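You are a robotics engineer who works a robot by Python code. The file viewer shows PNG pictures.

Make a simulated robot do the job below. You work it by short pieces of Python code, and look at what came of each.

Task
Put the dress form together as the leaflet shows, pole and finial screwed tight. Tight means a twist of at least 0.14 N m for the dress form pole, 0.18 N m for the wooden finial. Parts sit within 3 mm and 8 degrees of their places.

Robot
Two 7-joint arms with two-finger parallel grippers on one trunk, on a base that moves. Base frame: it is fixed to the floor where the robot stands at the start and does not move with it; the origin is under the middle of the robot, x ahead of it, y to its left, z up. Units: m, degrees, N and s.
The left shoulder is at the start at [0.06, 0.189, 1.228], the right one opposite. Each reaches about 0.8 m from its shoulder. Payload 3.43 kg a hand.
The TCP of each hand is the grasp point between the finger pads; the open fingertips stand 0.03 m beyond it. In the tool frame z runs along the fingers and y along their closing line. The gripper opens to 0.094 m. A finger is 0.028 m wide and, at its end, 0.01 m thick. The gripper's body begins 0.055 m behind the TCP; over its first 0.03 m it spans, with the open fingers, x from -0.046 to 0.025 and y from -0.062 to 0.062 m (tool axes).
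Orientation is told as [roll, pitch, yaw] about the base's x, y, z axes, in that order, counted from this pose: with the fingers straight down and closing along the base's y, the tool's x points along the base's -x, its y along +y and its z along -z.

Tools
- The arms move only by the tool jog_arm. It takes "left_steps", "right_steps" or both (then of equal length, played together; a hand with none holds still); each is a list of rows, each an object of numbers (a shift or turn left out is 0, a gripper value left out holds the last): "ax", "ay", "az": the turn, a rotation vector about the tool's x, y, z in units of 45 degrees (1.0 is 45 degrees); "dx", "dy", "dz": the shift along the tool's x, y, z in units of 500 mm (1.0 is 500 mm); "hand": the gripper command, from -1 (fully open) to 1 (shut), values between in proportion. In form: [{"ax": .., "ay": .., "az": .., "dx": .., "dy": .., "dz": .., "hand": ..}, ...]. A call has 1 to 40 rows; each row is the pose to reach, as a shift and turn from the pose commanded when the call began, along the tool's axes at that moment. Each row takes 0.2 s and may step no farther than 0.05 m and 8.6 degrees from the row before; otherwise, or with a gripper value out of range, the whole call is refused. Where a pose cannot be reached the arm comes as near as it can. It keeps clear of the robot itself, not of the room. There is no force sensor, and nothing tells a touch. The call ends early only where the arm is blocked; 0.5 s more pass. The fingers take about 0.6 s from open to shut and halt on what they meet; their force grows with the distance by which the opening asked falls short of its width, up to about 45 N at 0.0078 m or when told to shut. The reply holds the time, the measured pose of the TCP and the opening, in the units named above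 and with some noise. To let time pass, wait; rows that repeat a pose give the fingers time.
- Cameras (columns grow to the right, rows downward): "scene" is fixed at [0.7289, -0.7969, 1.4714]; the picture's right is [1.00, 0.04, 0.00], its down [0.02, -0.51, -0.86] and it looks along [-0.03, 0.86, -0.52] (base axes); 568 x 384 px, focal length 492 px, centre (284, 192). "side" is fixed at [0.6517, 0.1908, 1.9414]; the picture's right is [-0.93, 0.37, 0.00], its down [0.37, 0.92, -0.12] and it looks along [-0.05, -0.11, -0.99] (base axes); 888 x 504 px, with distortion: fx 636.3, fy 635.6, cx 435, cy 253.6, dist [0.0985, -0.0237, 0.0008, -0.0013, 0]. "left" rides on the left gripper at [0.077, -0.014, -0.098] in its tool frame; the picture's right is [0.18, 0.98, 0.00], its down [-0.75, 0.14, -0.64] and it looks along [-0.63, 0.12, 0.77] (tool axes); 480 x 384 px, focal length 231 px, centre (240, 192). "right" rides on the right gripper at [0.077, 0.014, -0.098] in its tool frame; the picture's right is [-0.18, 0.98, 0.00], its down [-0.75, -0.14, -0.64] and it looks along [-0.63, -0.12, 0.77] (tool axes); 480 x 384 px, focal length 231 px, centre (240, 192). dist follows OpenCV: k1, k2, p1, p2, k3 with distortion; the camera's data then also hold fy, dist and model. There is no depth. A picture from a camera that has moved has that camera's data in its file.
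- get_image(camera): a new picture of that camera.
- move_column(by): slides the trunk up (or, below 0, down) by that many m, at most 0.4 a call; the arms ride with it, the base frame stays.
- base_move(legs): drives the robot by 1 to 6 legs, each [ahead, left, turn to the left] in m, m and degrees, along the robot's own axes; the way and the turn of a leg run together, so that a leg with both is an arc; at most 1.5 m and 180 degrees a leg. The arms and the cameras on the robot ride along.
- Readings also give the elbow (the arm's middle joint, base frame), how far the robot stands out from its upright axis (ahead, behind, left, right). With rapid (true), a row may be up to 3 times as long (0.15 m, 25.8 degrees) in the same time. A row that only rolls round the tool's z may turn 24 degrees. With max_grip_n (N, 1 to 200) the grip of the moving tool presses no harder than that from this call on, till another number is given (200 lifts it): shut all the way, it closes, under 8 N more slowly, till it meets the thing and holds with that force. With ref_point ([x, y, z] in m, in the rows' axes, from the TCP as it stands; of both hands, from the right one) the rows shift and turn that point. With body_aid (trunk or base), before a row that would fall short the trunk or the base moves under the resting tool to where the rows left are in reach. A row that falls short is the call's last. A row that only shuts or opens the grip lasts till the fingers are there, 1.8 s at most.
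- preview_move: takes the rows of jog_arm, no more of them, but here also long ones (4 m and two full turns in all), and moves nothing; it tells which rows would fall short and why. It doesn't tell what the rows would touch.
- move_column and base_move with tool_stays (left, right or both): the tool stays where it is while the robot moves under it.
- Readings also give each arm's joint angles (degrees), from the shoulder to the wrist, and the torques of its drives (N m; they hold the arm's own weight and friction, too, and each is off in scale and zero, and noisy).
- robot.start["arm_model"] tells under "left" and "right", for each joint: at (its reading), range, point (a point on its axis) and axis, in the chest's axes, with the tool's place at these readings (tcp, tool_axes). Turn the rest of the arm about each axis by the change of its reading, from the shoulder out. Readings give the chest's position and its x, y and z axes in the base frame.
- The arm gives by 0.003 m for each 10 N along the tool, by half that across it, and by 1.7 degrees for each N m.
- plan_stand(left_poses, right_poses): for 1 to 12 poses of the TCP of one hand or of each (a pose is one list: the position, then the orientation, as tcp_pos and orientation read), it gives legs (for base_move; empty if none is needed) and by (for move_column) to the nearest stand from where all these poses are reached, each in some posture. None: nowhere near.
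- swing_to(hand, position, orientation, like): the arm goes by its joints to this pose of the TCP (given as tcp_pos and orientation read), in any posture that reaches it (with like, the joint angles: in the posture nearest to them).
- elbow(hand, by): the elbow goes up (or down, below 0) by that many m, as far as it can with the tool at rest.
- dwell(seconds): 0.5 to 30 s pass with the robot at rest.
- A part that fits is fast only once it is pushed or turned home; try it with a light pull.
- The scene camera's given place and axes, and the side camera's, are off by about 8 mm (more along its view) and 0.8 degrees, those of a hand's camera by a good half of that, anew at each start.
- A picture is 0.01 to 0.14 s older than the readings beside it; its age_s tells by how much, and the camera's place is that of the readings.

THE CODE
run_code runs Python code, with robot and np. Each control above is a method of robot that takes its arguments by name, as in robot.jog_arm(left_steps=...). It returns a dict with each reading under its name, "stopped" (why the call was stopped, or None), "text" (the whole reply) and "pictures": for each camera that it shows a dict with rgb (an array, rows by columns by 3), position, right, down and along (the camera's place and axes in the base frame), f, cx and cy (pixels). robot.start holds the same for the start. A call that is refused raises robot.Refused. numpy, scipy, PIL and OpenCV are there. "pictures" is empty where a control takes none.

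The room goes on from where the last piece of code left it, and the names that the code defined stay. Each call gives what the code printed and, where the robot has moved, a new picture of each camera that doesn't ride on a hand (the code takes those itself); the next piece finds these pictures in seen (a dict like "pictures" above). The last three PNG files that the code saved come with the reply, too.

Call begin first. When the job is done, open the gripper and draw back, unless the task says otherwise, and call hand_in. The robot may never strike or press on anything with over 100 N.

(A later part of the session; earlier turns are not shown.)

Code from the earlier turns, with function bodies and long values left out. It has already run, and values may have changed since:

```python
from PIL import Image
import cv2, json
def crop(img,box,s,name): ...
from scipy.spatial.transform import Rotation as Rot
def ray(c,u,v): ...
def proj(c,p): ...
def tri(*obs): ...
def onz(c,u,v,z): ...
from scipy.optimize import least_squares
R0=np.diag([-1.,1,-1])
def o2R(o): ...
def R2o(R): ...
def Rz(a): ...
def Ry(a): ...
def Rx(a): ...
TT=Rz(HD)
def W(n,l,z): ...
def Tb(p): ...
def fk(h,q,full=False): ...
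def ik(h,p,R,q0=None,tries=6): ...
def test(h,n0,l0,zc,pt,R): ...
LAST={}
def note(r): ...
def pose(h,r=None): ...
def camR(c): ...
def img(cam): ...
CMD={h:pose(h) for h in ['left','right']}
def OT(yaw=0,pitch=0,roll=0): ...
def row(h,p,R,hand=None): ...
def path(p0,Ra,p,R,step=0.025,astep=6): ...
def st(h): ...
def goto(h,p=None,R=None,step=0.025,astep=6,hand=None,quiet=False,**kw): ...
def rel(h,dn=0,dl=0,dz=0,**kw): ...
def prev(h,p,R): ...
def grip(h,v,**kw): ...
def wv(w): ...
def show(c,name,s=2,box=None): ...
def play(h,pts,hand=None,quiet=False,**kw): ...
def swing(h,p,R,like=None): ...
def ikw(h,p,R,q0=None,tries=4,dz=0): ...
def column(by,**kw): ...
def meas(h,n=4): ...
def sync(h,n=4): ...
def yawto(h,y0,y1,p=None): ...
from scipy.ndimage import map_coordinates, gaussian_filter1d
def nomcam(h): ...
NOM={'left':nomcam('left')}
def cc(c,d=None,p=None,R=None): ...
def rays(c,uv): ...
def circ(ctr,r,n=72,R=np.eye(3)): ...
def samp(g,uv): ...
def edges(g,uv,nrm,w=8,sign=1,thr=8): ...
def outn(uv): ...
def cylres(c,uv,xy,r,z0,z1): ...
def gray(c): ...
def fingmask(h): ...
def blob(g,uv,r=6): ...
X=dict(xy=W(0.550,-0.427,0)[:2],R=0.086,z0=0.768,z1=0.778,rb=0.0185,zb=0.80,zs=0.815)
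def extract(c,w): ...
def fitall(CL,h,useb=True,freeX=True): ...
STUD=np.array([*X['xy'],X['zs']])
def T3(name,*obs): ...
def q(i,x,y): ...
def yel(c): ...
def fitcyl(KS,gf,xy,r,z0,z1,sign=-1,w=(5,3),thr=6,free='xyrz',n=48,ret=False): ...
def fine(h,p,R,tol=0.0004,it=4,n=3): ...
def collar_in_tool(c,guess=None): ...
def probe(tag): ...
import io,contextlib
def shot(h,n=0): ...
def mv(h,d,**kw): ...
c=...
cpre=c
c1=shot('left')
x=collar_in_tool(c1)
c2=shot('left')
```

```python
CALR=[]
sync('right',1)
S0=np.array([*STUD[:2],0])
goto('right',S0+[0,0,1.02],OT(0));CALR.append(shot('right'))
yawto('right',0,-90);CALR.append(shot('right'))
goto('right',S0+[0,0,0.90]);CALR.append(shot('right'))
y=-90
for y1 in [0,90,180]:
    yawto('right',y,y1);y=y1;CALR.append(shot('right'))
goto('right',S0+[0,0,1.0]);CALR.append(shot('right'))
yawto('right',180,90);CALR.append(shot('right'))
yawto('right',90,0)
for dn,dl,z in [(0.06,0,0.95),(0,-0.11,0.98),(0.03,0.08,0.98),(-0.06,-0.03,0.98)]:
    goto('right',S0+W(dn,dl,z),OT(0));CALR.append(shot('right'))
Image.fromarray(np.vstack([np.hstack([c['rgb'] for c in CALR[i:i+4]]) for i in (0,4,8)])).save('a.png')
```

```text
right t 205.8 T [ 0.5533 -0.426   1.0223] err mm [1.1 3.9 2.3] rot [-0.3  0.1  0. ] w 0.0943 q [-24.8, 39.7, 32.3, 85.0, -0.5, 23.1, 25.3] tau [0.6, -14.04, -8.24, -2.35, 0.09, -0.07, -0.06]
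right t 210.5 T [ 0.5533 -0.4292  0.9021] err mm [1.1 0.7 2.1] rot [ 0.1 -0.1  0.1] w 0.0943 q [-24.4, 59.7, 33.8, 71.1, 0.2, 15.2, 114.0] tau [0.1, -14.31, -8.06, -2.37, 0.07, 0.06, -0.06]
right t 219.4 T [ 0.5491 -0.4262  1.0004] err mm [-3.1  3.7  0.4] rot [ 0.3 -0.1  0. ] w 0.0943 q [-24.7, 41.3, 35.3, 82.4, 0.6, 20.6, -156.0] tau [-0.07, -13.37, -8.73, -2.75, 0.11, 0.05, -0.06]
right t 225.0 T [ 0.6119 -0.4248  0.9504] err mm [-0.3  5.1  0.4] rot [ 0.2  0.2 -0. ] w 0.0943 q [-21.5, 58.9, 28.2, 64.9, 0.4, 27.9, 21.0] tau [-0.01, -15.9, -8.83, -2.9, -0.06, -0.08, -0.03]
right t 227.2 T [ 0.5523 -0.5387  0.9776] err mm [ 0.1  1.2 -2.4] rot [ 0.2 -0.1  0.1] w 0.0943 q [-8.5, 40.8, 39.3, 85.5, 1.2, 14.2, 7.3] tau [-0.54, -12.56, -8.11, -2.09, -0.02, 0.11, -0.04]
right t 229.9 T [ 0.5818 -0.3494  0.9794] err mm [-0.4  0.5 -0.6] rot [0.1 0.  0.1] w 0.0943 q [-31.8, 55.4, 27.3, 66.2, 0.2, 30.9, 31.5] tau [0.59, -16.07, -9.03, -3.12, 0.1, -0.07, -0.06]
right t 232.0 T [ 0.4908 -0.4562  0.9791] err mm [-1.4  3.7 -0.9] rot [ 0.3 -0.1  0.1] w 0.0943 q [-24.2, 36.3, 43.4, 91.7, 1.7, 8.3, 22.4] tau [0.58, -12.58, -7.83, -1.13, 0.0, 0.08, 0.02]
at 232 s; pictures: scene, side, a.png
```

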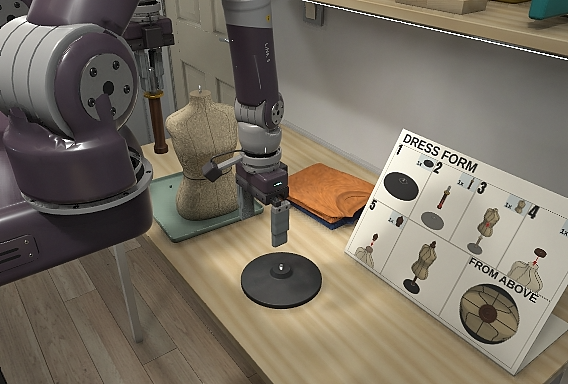

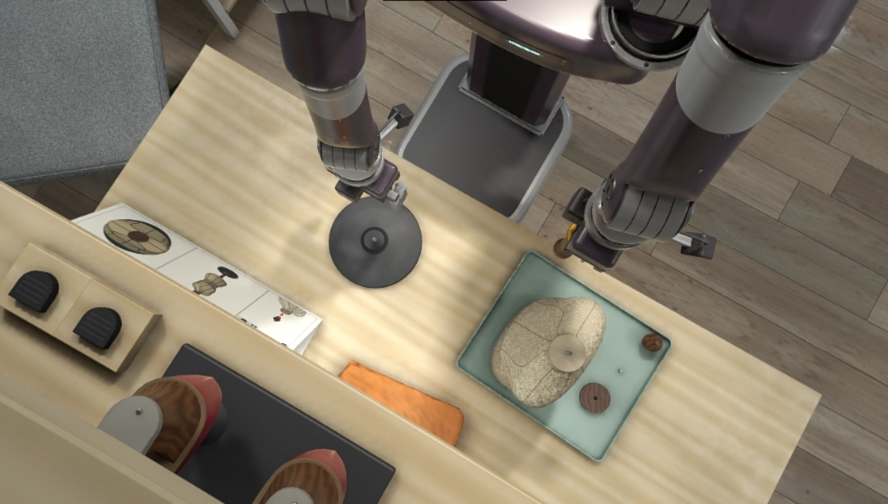

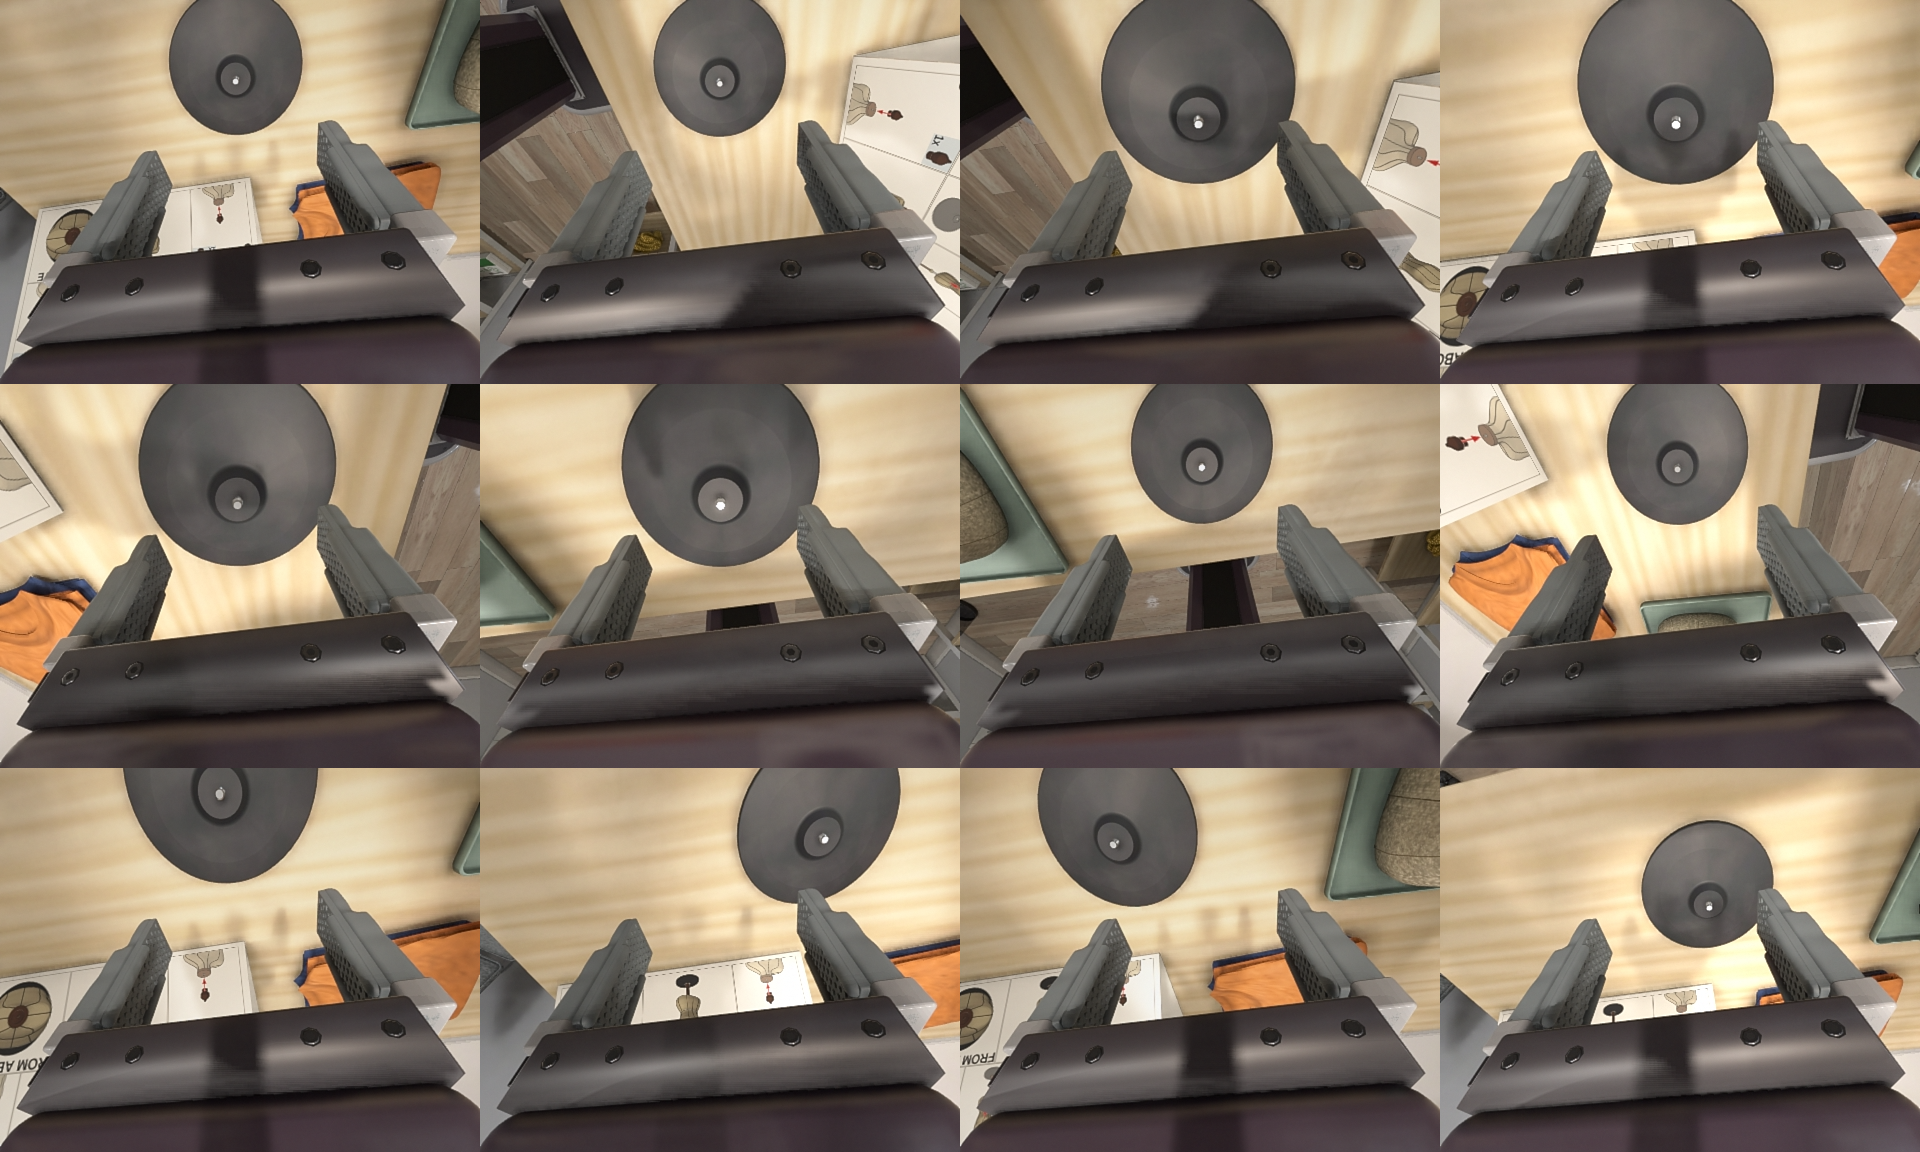

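```python
NOM['right']=(np.array([0.077,0.014,-0.098]),Rot.from_matrix(np.array([c['R'].T@camR(c) for c in CALR])).mean().as_matrix())
for c in CALR:
    R2=camR(c)@NOM['right'][1].T;c['R']=Rot.from_matrix([c['Rr'],R2]).mean().as_matrix();c['p']=(c['pr']+c['position']-R2@NOM['right'][0])/2
for w,ub in [(12,False),(6,False),(5,True),(5,True)]:
    for c in CALR: extract(c,w)
    rep=fitall(CALR,'right',ub,freeX=False)
rep();
def view(yaw,pitch,d,z,ctr=None):
    ctr=STUD if ctr is None else ctr
    return np.array([*ctr[:2],z])-d*TT@Rz(yaw)@[1,0,0],OT(yaw,pitch)
goto('right',W(0.52,-0.57,1.02))
p,R=view(70,55,0.13,0.98);e,qq=ikw('right',p,R,[5,70,41,80,-57,-56,-14]);print(e,qq)
swing('right',p,R,qq)
goto('right',*view(70,55,0.08,0.90))
c=shot('right');show(c,'a.png',3)
```

```text
d [-3.8227 -0.2198  3.9321] [-0.2825 -0.0384 -0.1595] [ 0.5522 -0.4299  0.    ] {'xy': array([ 0.6998, -0.    ]), 'R': np.float64(0.0847), 'z0': np.float64(0.7814), 'z1': np.float64(0.7883), 'rb': np.float64(0.018), 'zb': np.float64(0.8122), 'zs': np.float64(0.8207)}
d [-3.8527 -0.2377  3.8839] [-0.2879 -0.0289 -0.1538] [ 0.5522 -0.4299  0.    ] {'xy': array([ 0.6998, -0.    ]), 'R': np.float64(0.0847), 'z0': np.float64(0.7814), 'z1': np.float64(0.7883), 'rb': np.float64(0.018), 'zb': np.float64(0.8122), 'zs': np.float64(0.8207)}
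d [-3.8087 -0.3421  3.8166] [-0.2986 -0.0227 -0.2144] [ 0.5522 -0.4299  0.    ] {'xy': array([ 0.6998, -0.    ]), 'R': np.float64(0.0847), 'z0': np.float64(0.7814), 'z1': np.float64(0.7883), 'rb': np.float64(0.018), 'zb': np.float64(0.8122), 'zs': np.float64(0.8207)}
d [-3.808  -0.3412  3.8196] [-0.298  -0.0227 -0.2148] [ 0.5522 -0.4299  0.    ] {'xy': array([ 0.6998, -0.    ]), 'R': np.float64(0.0847), 'z0': np.float64(0.7814), 'z1': np.float64(0.7883), 'rb': np.float64(0.018), 'zb': np.float64(0.8122), 'zs': np.float64(0.8207)}
58 [0.32 0.2  0.48] [0.24 0.24]
60 [0.22 0.2  0.48] [ 0.16 -0.29]
52 [0.79 0.61 2.13] [ 0.17 -1.5 ]
52 [0.64 0.52 1.45] [ 0.84 -0.59]
50 [1.   0.66 1.85] [-1.27  0.31]
50 [0.41 0.41 0.84] [0.49 0.34]
56 [0.63 0.57 2.39] [-0.13 -1.69]
58 [0.5  0.27 0.92] [-0.59 -0.28]
40 [0.87 0.56 1.9 ] [-1.02  0.87]
41 [0.53 0.39 1.19] [ 0.81 -0.22]
52 [0.18 0.13 0.7 ] [ 0.49 -0.06]
59 [0.54 0.3  0.94] [-0.58  0.32]
right t 234.0 T [ 0.5209 -0.5675  1.0183] err mm [ 0.9  2.5 -1.7] rot [ 0.3 -0.1  0.2] w 0.0943 q [-4.3, 29.2, 42.0, 96.0, 1.4, 12.6, 2.8] tau [-0.22, -11.76, -8.03, -1.85, 0.02, 0.06, 0.01]
0.0 [ 24.   55.2  38.5  93.4 -89.  -54.8  -8.8]
right t 236.2 T [ 0.5078 -0.5525  0.9806] err mm [ 0.1 -0.4  0.6] rot [-0.   0.3 -0.2] w 0.0943 q [23.9, 56.6, 36.2, 95.0, -88.5, -54.7, -9.4] tau [0.24, -11.61, -5.69, -0.12, -0.1, -1.01, -0.03]
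right t 237.3 T [ 0.5259 -0.5051  0.901 ] err mm [ 1.1 -0.   1. ] rot [0.2 0.3 0.1] w 0.0943 q [13.8, 72.7, 35.5, 79.8, -78.7, -56.3, -9.3] tau [0.29, -12.9, -5.43, 0.08, -0.06, -0.85, -0.03]
at 238 s; pictures: scene, side, a.png
```

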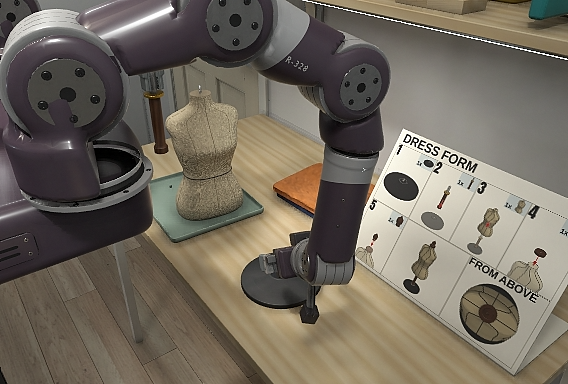

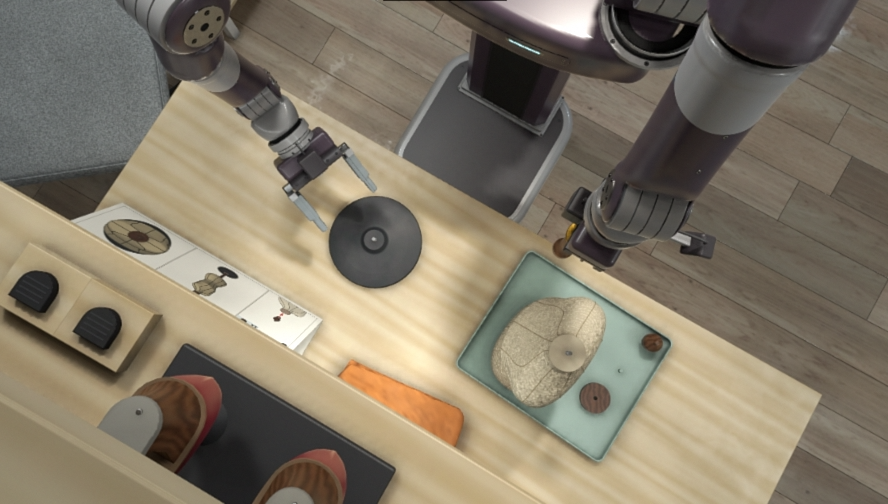

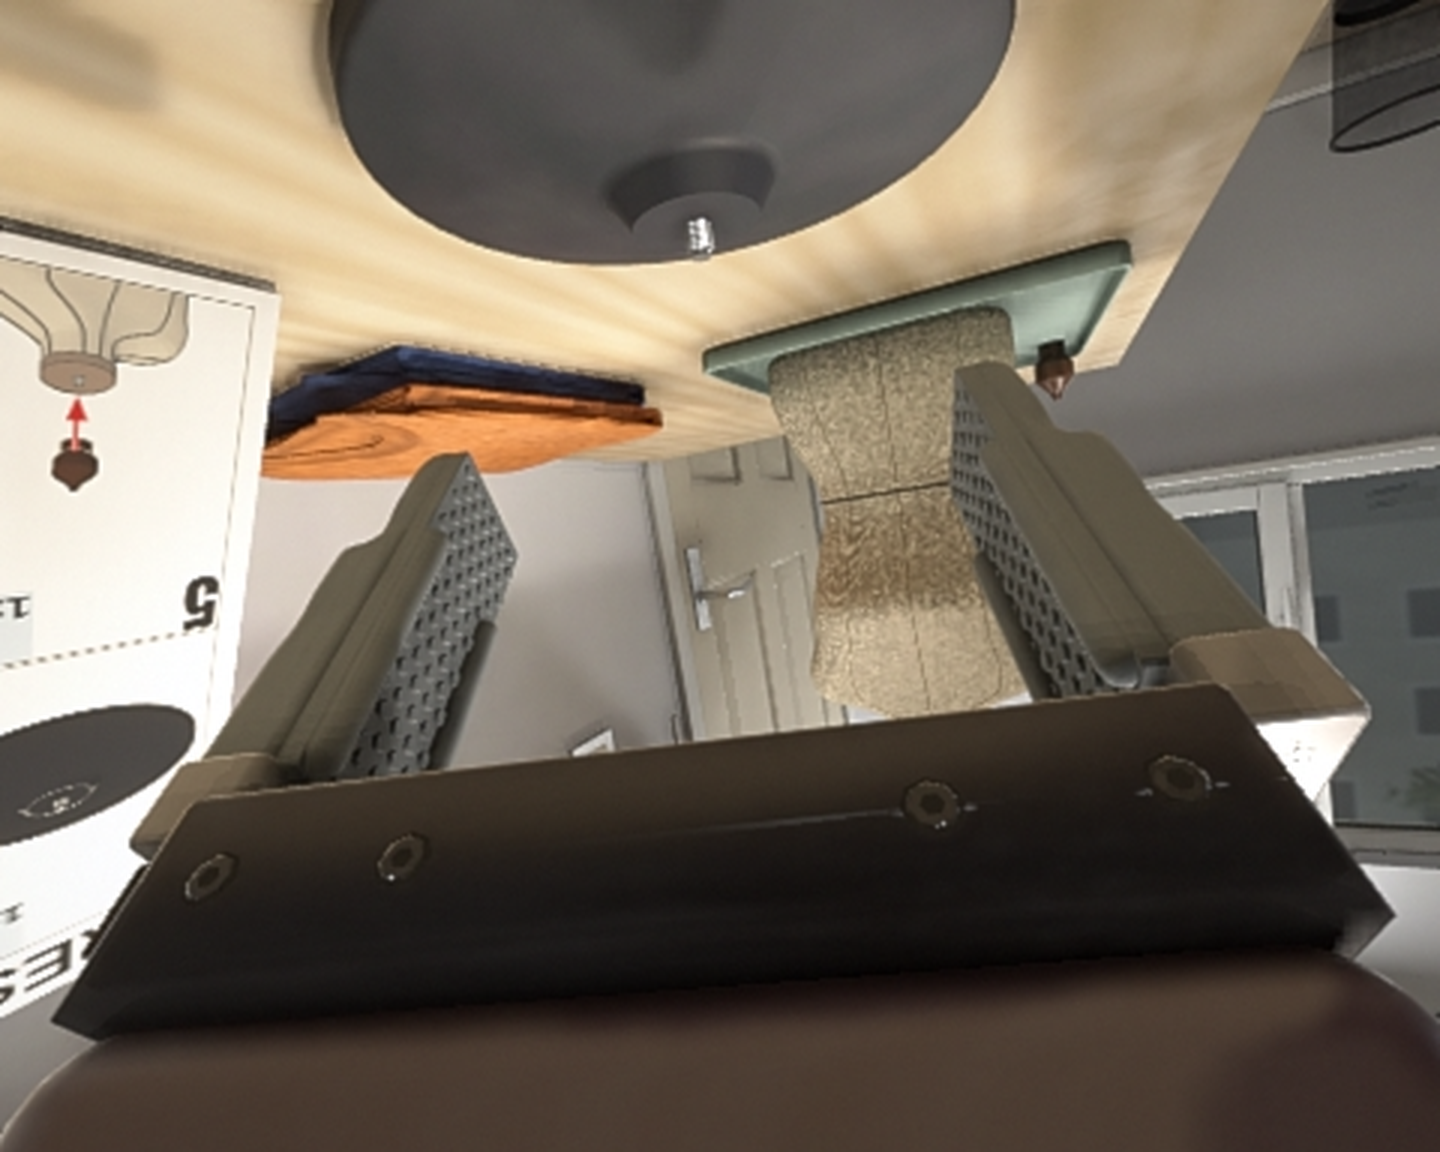

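```python
goto('right',*view(70,62,0.07,0.875))
goto('left',W(0.45,-0.30,1.17));sync('left',1)
goto('left',S0+[0,0,1.15],OT(-90))
yawto('left',-90,0);yawto('left',0,125)
goto('left',S0+[0,0,1.075])
c=shot('right')
def showr(c,name,s,box):
    im=Image.fromarray(c['rgb']).crop(box).rotate(180);im.resize((im.width*s,im.height*s),Image.LANCZOS).save(name)
showr(c,'a.png',5,(130,40,350,260))
```

```text
right t 239.3 T [ 0.5305 -0.496   0.8748] err mm [ 2.2 -0.3 -0.2] rot [ 0.1 -0.1  0.1] w 0.0943 q [14.2, 83.4, 32.7, 70.3, -81.0, -62.9, -7.5] tau [0.1, -12.86, -4.84, 0.09, -0.03, -1.05, -0.06]
left t 241.2 T [ 0.451  -0.3015  1.1704] err mm [ 1.  -1.5  0.4] rot [ 0.1  0.4 -0. ] w 0.015 q [-17.5, 5.9, 24.4, 123.8, 0.9, 26.1, -73.5] tau [0.08, -10.02, -7.85, -3.62, 0.06, -0.23, 0.06]
left t 244.7 T [ 0.5512 -0.4308  1.1496] err mm [-1.  -0.9 -0.4] rot [ 0.2 -0.1 -0. ] w 0.015 q [-30.7, 30.5, 17.2, 93.2, -0.5, 38.9, -58.9] tau [0.28, -15.55, -9.95, -4.8, 0.01, -0.17, 0.1]
left t 250.3 T [ 0.554  -0.4292  1.0766] err mm [1.7 0.7 1.6] rot [ 0.1 -0.2 -0.1] w 0.015 q [-30.3, 38.0, 23.0, 88.6, -0.5, 30.1, 155.7] tau [0.43, -16.51, -10.33, -4.14, 0.09, -0.26, 0.11]
at 251 s; pictures: scene, side, a.png
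```

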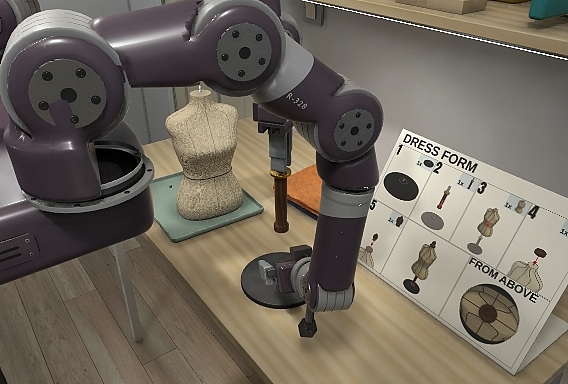

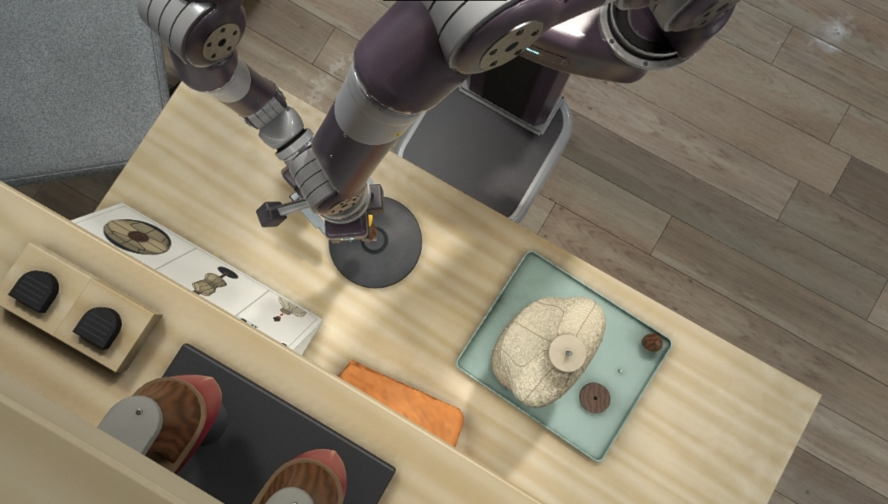

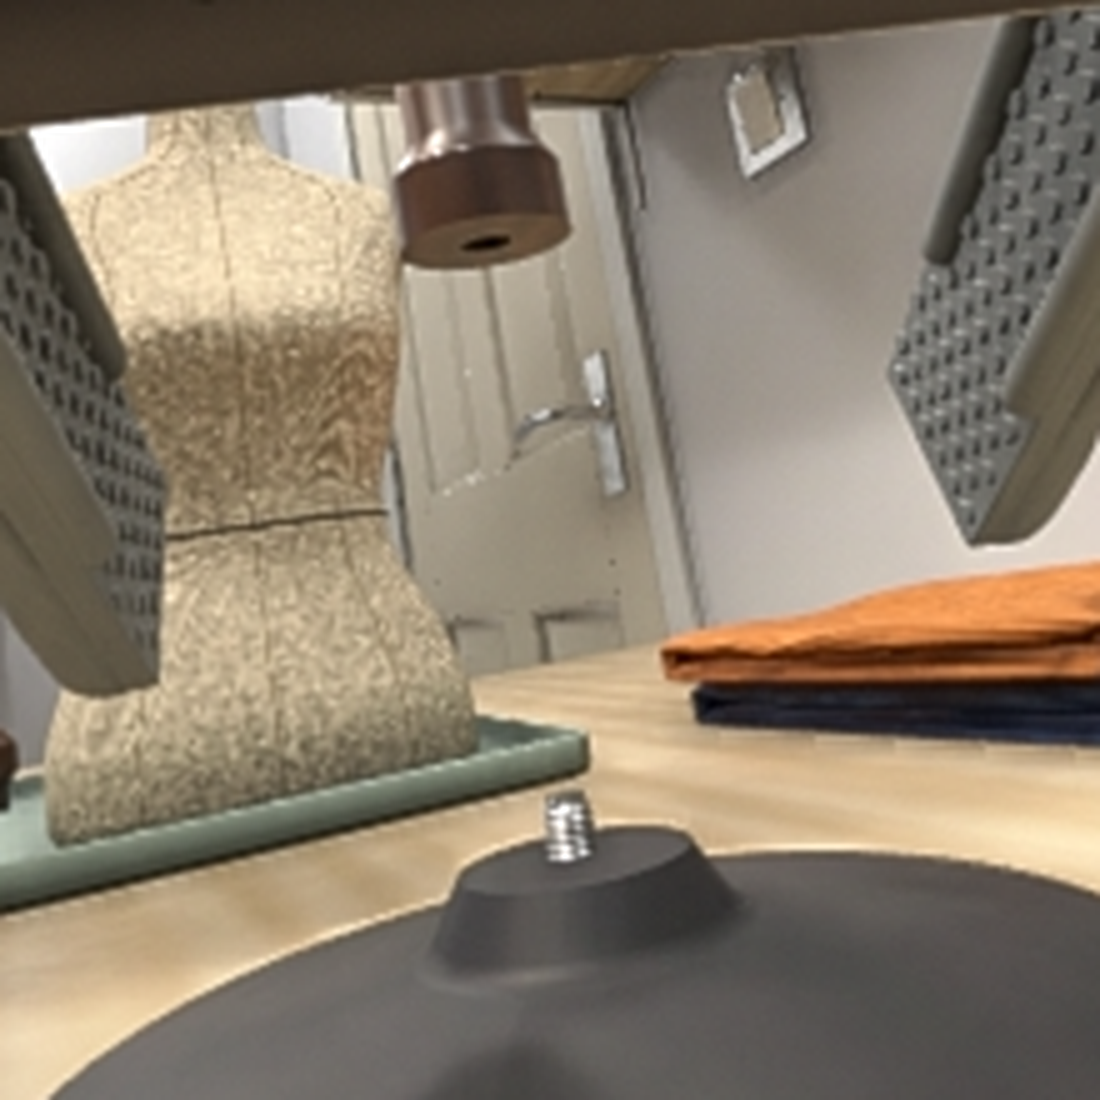

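```python
def level(k,ctr,half=(0.04,0.03),res=0.0001):
    # picture re-projected on the vertical plane through ctr that faces the camera; centre of picture = ctr
    ctr=np.array(ctr,float);a=ctr-k['position'];a[2]=0;a/=np.linalg.norm(a);rt=np.array([a[1],-a[0],0])
    xs=(np.arange(int(round(2*half[0]/res)))+.5)*res-half[0];zs=half[1]-(np.arange(int(round(2*half[1]/res)))+.5)*res
    Pp=ctr+xs[None,:,None]*rt+zs[:,None,None]*np.array([0,0,1.])
    uv=proj(k,Pp.reshape(-1,3)).reshape(len(zs),len(xs),2).astype(np.float32)-0.5
    return cv2.remap(k['rgb'],uv[...,0],uv[...,1],cv2.INTER_CUBIC),rt
def savelevel(k,ctr,name=None,half=(0.04,0.03),res=0.0001,tick=0.005):
    im,rt=level(k,ctr,half,res);im=im.copy();H,Wd=im.shape[:2]
    for y in range(0,H,12): cv2.line(im,(Wd//2,y),(Wd//2,y+4),(255,0,0),1)
    for z in np.arange(np.ceil((ctr[2]-half[1])/tick)*tick,ctr[2]+half[1],tick):
        y=int(H/2-(z-ctr[2])/res);cv2.line(im,(0,y),(15,y),(255,0,0),1);cv2.putText(im,'%.3f'%z,(18,y+4),0,0.4,(255,0,0),1)
    if name:Image.fromarray(im).save(name)
    return im,rt
goto('left',S0+[0,0,0.995],step=0.015)
cr=shot('right');cl=shot('left')
im,rt=savelevel(cc(cr),STUD+[0,0,0.008],'a.png');print(Tb(rt))
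show(cl,'b.png',6,(160,0,320,170))
```

```text
left t 252.4 T [ 0.5509 -0.4295  0.9942] err mm [-1.4  0.4 -0.8] rot [ 0.1 -0.2 -0.1] w 0.015 q [-30.5, 49.1, 26.0, 82.4, -0.6, 22.3, 156.0] tau [0.83, -17.27, -9.45, -3.4, 0.08, -0.23, 0.03]
[ 0.914  -0.4056  0.    ]
at 253 s; pictures: scene, side, a.png, b.png
```

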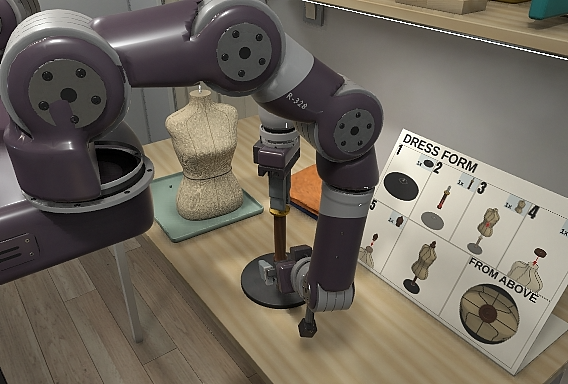

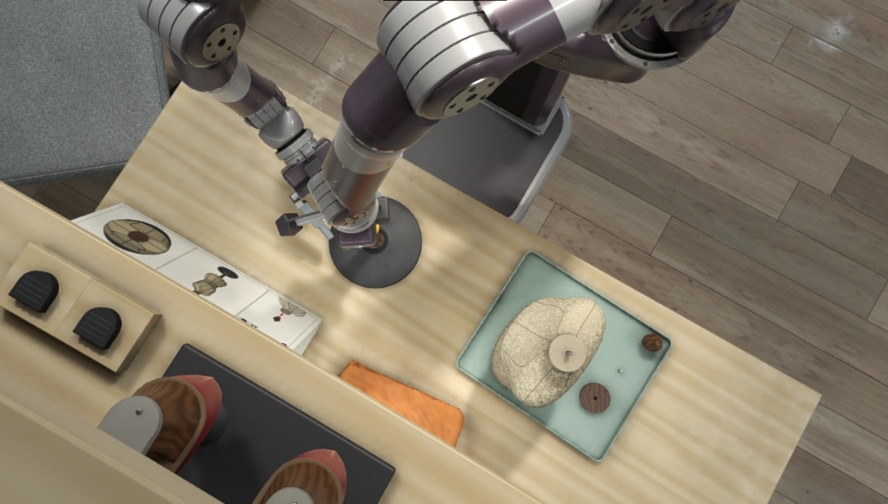

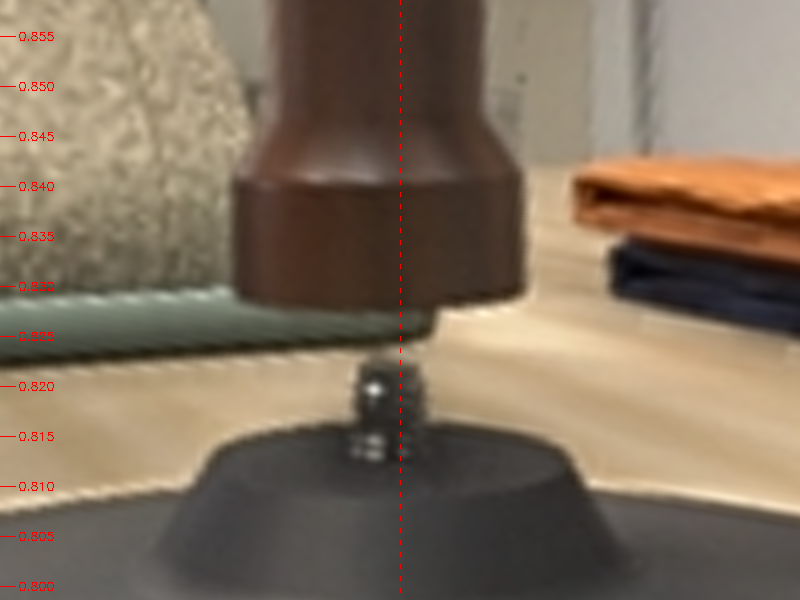

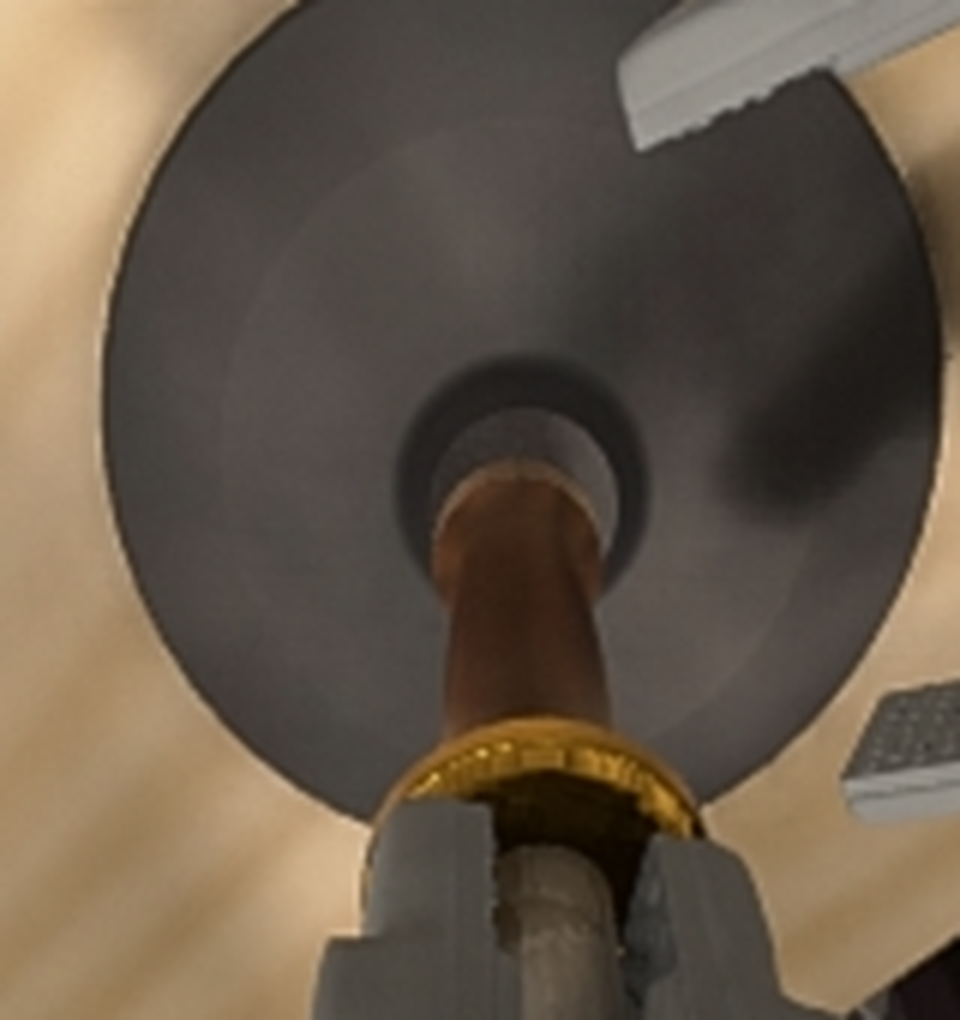

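```python
def quiet(f,*a,**k):
    with contextlib.redirect_stdout(io.StringIO()): return f(*a,**k)
def brown(k):
    a=k['rgb'].astype(float);return a[...,0]-a[...,1]
def foot_tool(c,gf,sign):
    k=cc(c,p=np.zeros(3),R=R0)
    uv=proj(k,circ([0,0,-0.161],0.0148,72));nr=outn(uv);sel=nr[:,1]<0.15
    e=edges(gf(k),uv[sel],nr[sel],3,sign,2)
    r=least_squares(lambda v:cylres(k,e,v,0.0147,-0.166,-0.155),[0,0],loss='cauchy',f_scale=.4,x_scale=.001)
    return R0.T@np.array([*r.x,-0.166]),np.median(np.abs(r.fun)),len(e)
print(foot_tool(c2,lambda k:k['rgb'][...,1].astype(float),1),foot_tool(c1,lambda k:k['rgb'][...,1].astype(float),1),foot_tool(cl,brown,-1))
def plate_fit(c,guess=None,freez=True):
    k=cc(c);g=c['rgb'][...,0].astype(float);x=np.array([*(X['xy'] if guess is None else guess[:2]),0.])
    for w in (7,3):
        uv=proj(k,circ([x[0],x[1],x[2]+(X['z0']+X['z1'])/2],X['R'],120));e=edges(g,uv,outn(uv),w,1,15)
        r=least_squares(lambda v:np.r_[cylres(k,e,v[:2],X['R'],X['z0']+v[2],X['z1']+v[2]),v[2]*(100 if freez else 1e5)],x,loss='cauchy',f_scale=.3,x_scale=.001);x=r.x
    return x,np.median(np.abs(r.fun)),len(e)
x,m,n=plate_fit(cl);print(Tb(x),m,n)
FOOT=foot_tool(c2,lambda k:k['rgb'][...,1].astype(float),1)[0]
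f=cl['p']+cl['R']@FOOT;e=f-np.array([x[0],x[1],X['zs']+x[2]]);print('foot-stud',Tb(e)*1000,'along rt',e@rt*1000)
```

```text
(array([-0.0001, -0.0003,  0.166 ]), np.float64(0.0815220938801207), 39) (array([-0.    , -0.0002,  0.166 ]), np.float64(0.07228337487614679), 39) (array([ 0.0001, -0.0002,  0.166 ]), np.float64(0.15574600466774763), 39)
[ 0.5511 -0.4297  0.0007] 0.07167487811189213 82
foot-stud [-0.0917  2.0005  9.0187] along rt -0.8952525344257392
at 253 s; pictures: none, as the robot has not moved
```

```python
def foot_err():
    c=shot('left');x,m,n=plate_fit(c);f=c['p']+c['R']@FOOT
    return f-np.array([x[0],x[1],X['zs']+x[2]]),c
def servo(h,errf,dz,tol=0.0003,it=8,gain=0.8):
    for i in range(it):
        e,c=errf();d=e-[0,0,dz];print(np.round(Tb(e)*1000,2),np.round(R2o(c['R']),2))
        if np.linalg.norm(d[:2])<tol and abs(d[2])<0.0008:break
        mv(h,-d*gain)
    return e,c
e,cl=servo('left',foot_err,0.0035)
cr=shot('right');savelevel(cc(cr),STUD+[0,0,0.008],'a.png');
```

```text
[-0.12  2.02  9.  ] [ -0.19   0.02 162.81]
[0.48 0.01 4.77] [ -0.2   -0.01 162.78]
[0.44 0.02 4.8 ] [ -0.2   -0.01 162.78]
[0.07 0.04 2.43] [ -0.22   0.02 162.81]
[-0.85 -0.93  4.61] [ -0.24   0.03 162.81]
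[ 0.49 -0.28  3.15] [ -0.22  -0.   162.81]
[ 0.46 -0.26  3.15] [ -0.22  -0.   162.82]
[-0.14 -0.01  3.87] [ -0.25   0.01 162.79]
at 261 s; pictures: scene, side, a.png
```

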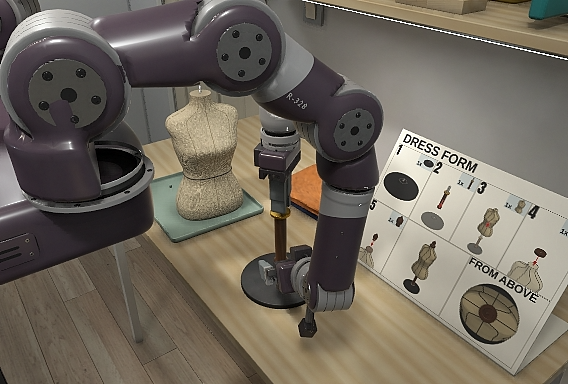

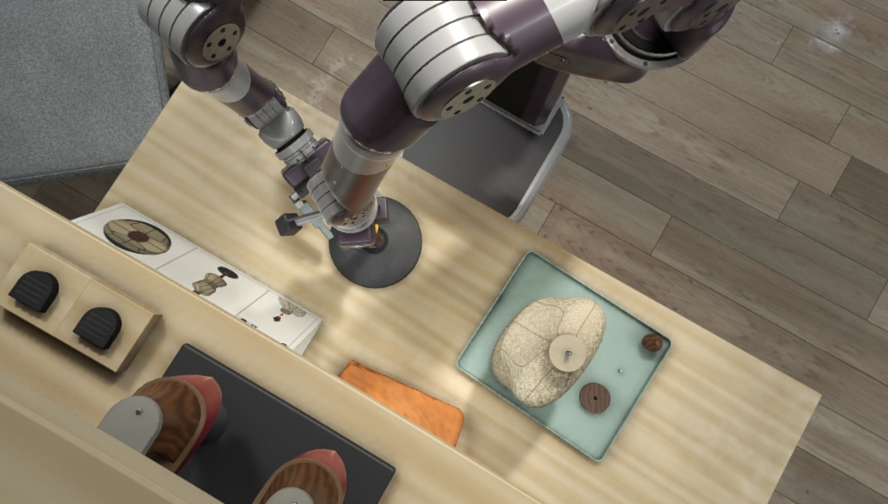

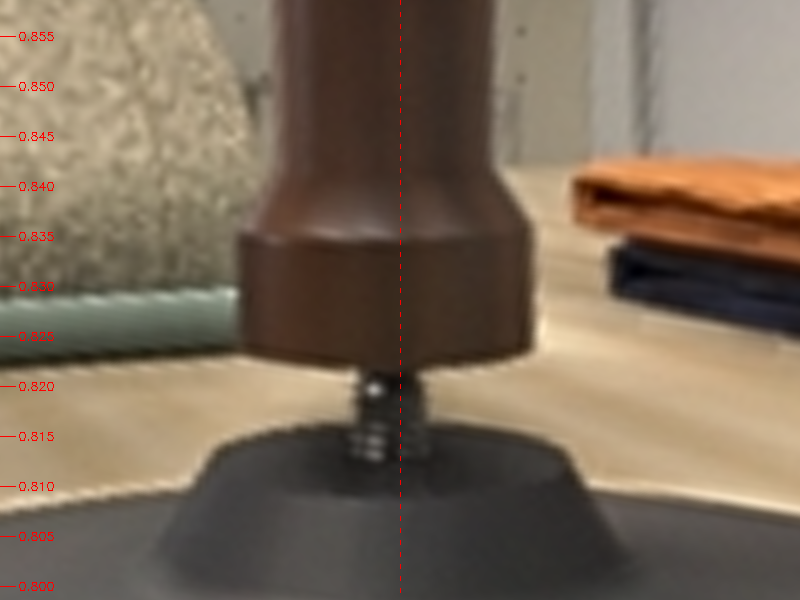

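```python
KR=cc(cr)
def rlevel(ctr,half=(0.04,0.03)):
    k=dict(KR);k['rgb']=img('right')['rgb'];return k,level(k,ctr,half)[0].astype(float)
def foot_z():
    k,im=rlevel(STUD+[0,0,0.008])
    b=(im[...,0]-im[...,2])/(im.sum(2)+30)
    prof=np.mean([b[:,350:430].mean(1)],0);d=gaussian_filter1d(prof,5,order=1);i=300+np.argmin(d[300:540])
    g=im[...,1];rowp=g[i-100:i-70].mean(0);dd=gaussian_filter1d(rowp,4,order=1)
    L=200+np.argmin(dd[200:280]);Rr=490+np.argmax(dd[490:580])
    LAST['k']=k
    return STUD[2]+0.008-(i-300)*1e-4,((L+Rr)/2-390)*0.1
def tau(h,n=6):
    return np.mean([note(robot.dwell(seconds=0.5))[h+'_joint torques'] for i in range(n)],0)
def line(tag=''):
    z,u=foot_z();p,R=pose('left');print(tag,'cmdz %.4f readz %.4f footz %.4f lat %.2f'%(CMD['left'][0][2],p[2],z,u),np.round(R2o(R),1),np.round(tau('left',4),2))
line()
for i in range(5):
    mv('left',[0,0,-0.0015]);line()
savelevel(LAST['k'],STUD+[0,0,0.008],'a.png');
```

```text
cmdz 0.9891 readz 0.9895 footz 0.8219 lat -0.50 [ -0.2   0.  162.8] [  0.42 -17.04  -9.86  -3.63   0.04  -0.23   0.08]
 cmdz 0.9876 readz 0.9878 footz 0.8196 lat -0.05 [ -0.2   0.  162.8] [  0.55 -16.78  -9.82  -3.52   0.05  -0.18   0.09]
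 cmdz 0.9861 readz 0.9867 footz 0.8187 lat -0.60 [ -0.2   0.1 162.8] [  0.63 -16.74  -9.45  -3.24  -0.01  -0.08   0.09]
 cmdz 0.9846 readz 0.9845 footz 0.8157 lat -0.25 [ -0.2   0.  162.8] [  0.52 -16.67  -9.52  -3.24   0.     0.15   0.06]
 cmdz 0.9831 readz 0.9849 footz 0.8160 lat -0.30 [ -0.4   0.1 162.9] [  0.6  -15.82  -8.67  -2.55   0.02  -0.     0.08]
 cmdz 0.9816 readz 0.9848 footz 0.8151 lat -0.20 [ -0.4  -0.1 162.8] [  0.51 -14.28  -7.88  -2.72   0.03  -0.21   0.09]
at 276 s; pictures: scene, side, a.png
```

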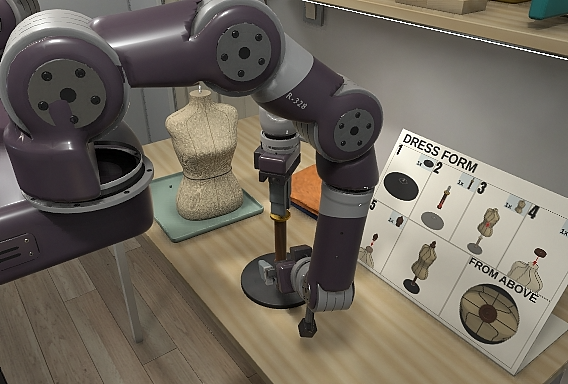

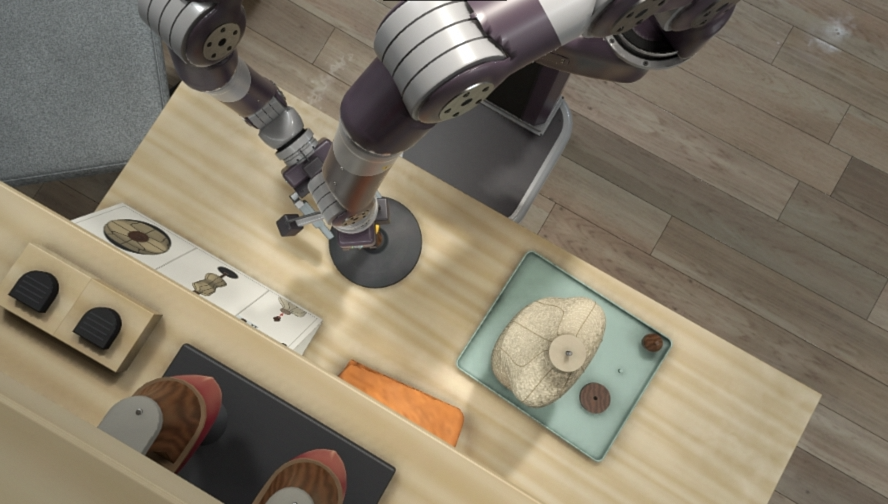

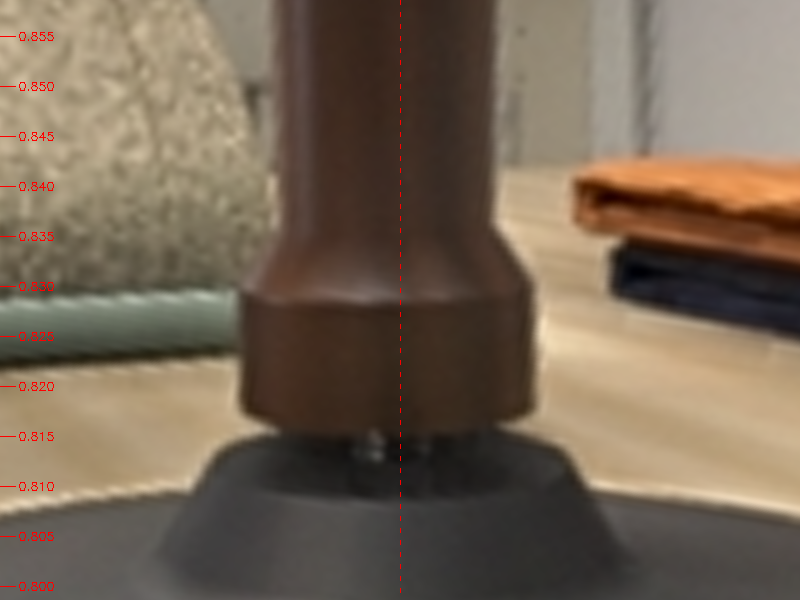

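```python
def twist(h,ang,dz=0,step=8,hand=None,**kw):
    p0,Ra=CMD[h];n=int(np.ceil(abs(ang)/step))
    return play(h,[(p0+[0,0,dz*k/n],Rz(ang*k/n)@Ra) for k in range(1,n+1)],hand=hand,quiet=True,**kw)
for i in range(5):
    twist('left',-60,dz=-0.0001);line(LAST['r']['left_joint angles'][6])
savelevel(LAST['k'],STUD+[0,0,0.008],'a.png');
```

```text
96.4 cmdz 0.9815 readz 0.9839 footz 0.8150 lat 0.20 [ -0.   -0.2 103.1] [  0.22 -13.53  -7.25  -1.91   0.06   0.12   0.06]
35.6 cmdz 0.9814 readz 0.9836 footz 0.8148 lat 0.20 [ 0.  -0.1 42.8] [  0.28 -14.64  -8.07  -2.78   0.    -0.1    0.07]
-24.3 cmdz 0.9813 readz 0.9835 footz 0.8151 lat 0.20 [ -0.1  -0.1 -16.8] [  0.28 -14.81  -8.06  -2.58   0.04  -0.02   0.07]
-84.6 cmdz 0.9812 readz 0.9836 footz 0.8151 lat -0.05 [  0.1  -0.1 -77. ] [ -1.42 -14.14  -7.27  -1.72   0.2    0.38   0.06]
-144.5 cmdz 0.9811 readz 0.9833 footz 0.8135 lat -0.60 [  -0.1    0.  -137.1] [ -0.78 -13.71  -6.8   -1.28   0.27   0.75   0.07]
at 296 s; pictures: scene, side, a.png
```

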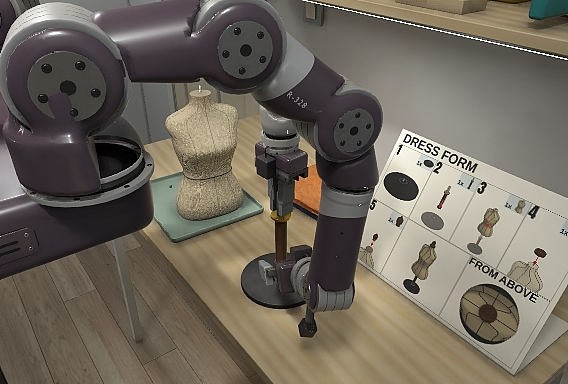

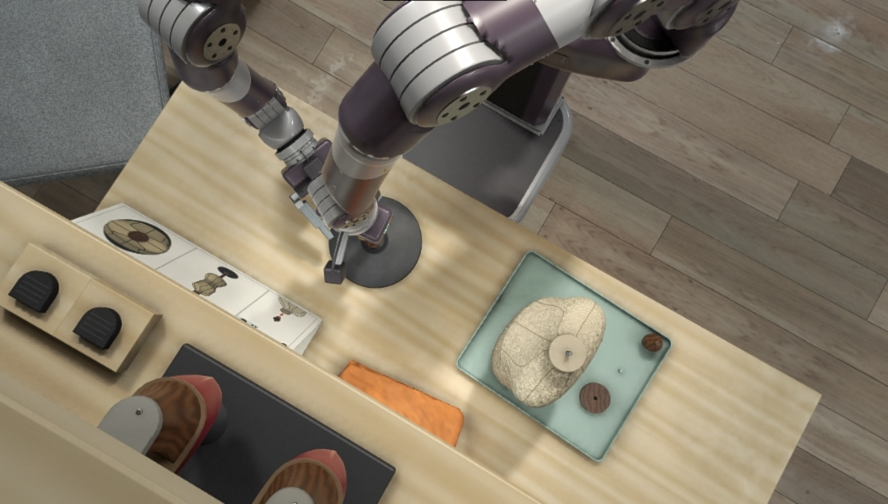

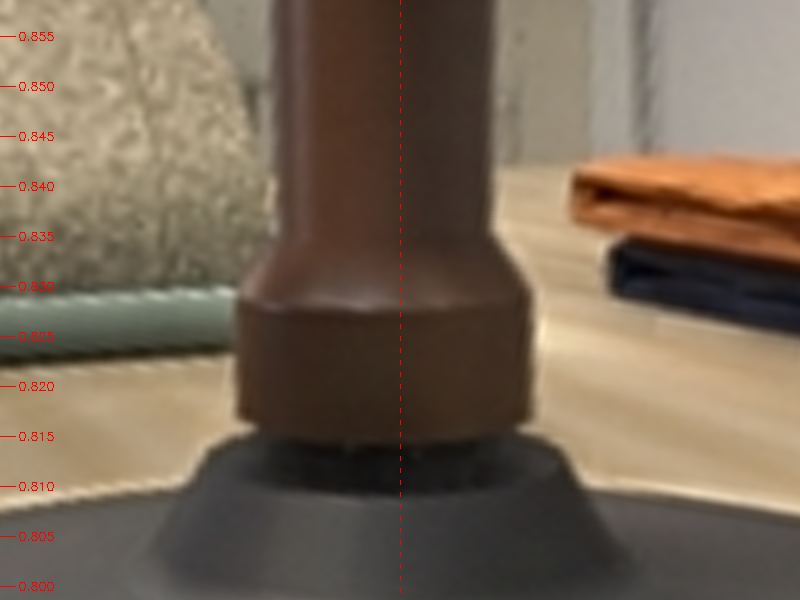

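```python
mv('left',[0,0,0.002]);line()
grip('left',wv(0.026));line()
def collar_err(zc,guess=None):
    c=shot('left');k=cc(c)
    x=quiet(fitcyl,[k],yel,STUD[:2] if guess is None else guess,0.0192,zc,zc+0.004,w=(6,3),free='xy')
    return np.r_[c['p'][:2]-x[:2],c['p'][2]-zc-0.0391],c
grip('left',wv(0.045))
e,c=collar_err(0.9121+0.0325);print(Tb(e)*1000)
x,m,n=plate_fit(c);print('plate',Tb(x),Tb(c['p']))
show(c,'a.png',5,(160,0,340,230));savelevel(LAST['k'],STUD+[0,0,0.03],'b.png',half=(0.04,0.05));
```

```text
cmdz 0.9831 readz 0.9833 footz 0.8135 lat -0.55 [  -0.1    0.  -137.1] [ -0.69 -16.05  -8.46  -2.2    0.2    0.54   0.04]
left t 299.1 T [ 0.5513 -0.4304  0.9835] err mm [-0.2 -0.   0.4] rot [ 0.2  0.1 -0.1] w 0.0262 q [-30.4, 52.4, 25.7, 80.4, -0.1, 21.6, -144.5] tau [0.64, -16.4, -9.08, -3.28, 0.04, -0.27, 0.06]
 cmdz 0.9831 readz 0.9835 footz 0.8136 lat -0.20 [  -0.2   -0.1 -137.2] [  0.67 -16.41  -9.46  -3.55   0.02  -0.18   0.08]
left t 301.7 T [ 0.5514 -0.4309  0.9838] err mm [-0.1 -0.5  0.7] rot [ 0.2  0.1 -0. ] w 0.0451 q [-30.4, 52.5, 25.6, 80.2, -0.1, 21.8, -144.4] tau [0.64, -16.82, -9.46, -3.14, 0.01, -0.2, 0.05]
[-1.8639 -0.8462 -0.0615]
plate [ 0.5518 -0.4297 -0.0009] [ 0.5515 -0.4301  0.9836]
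at 302 s; pictures: scene, side, a.png, b.png
```

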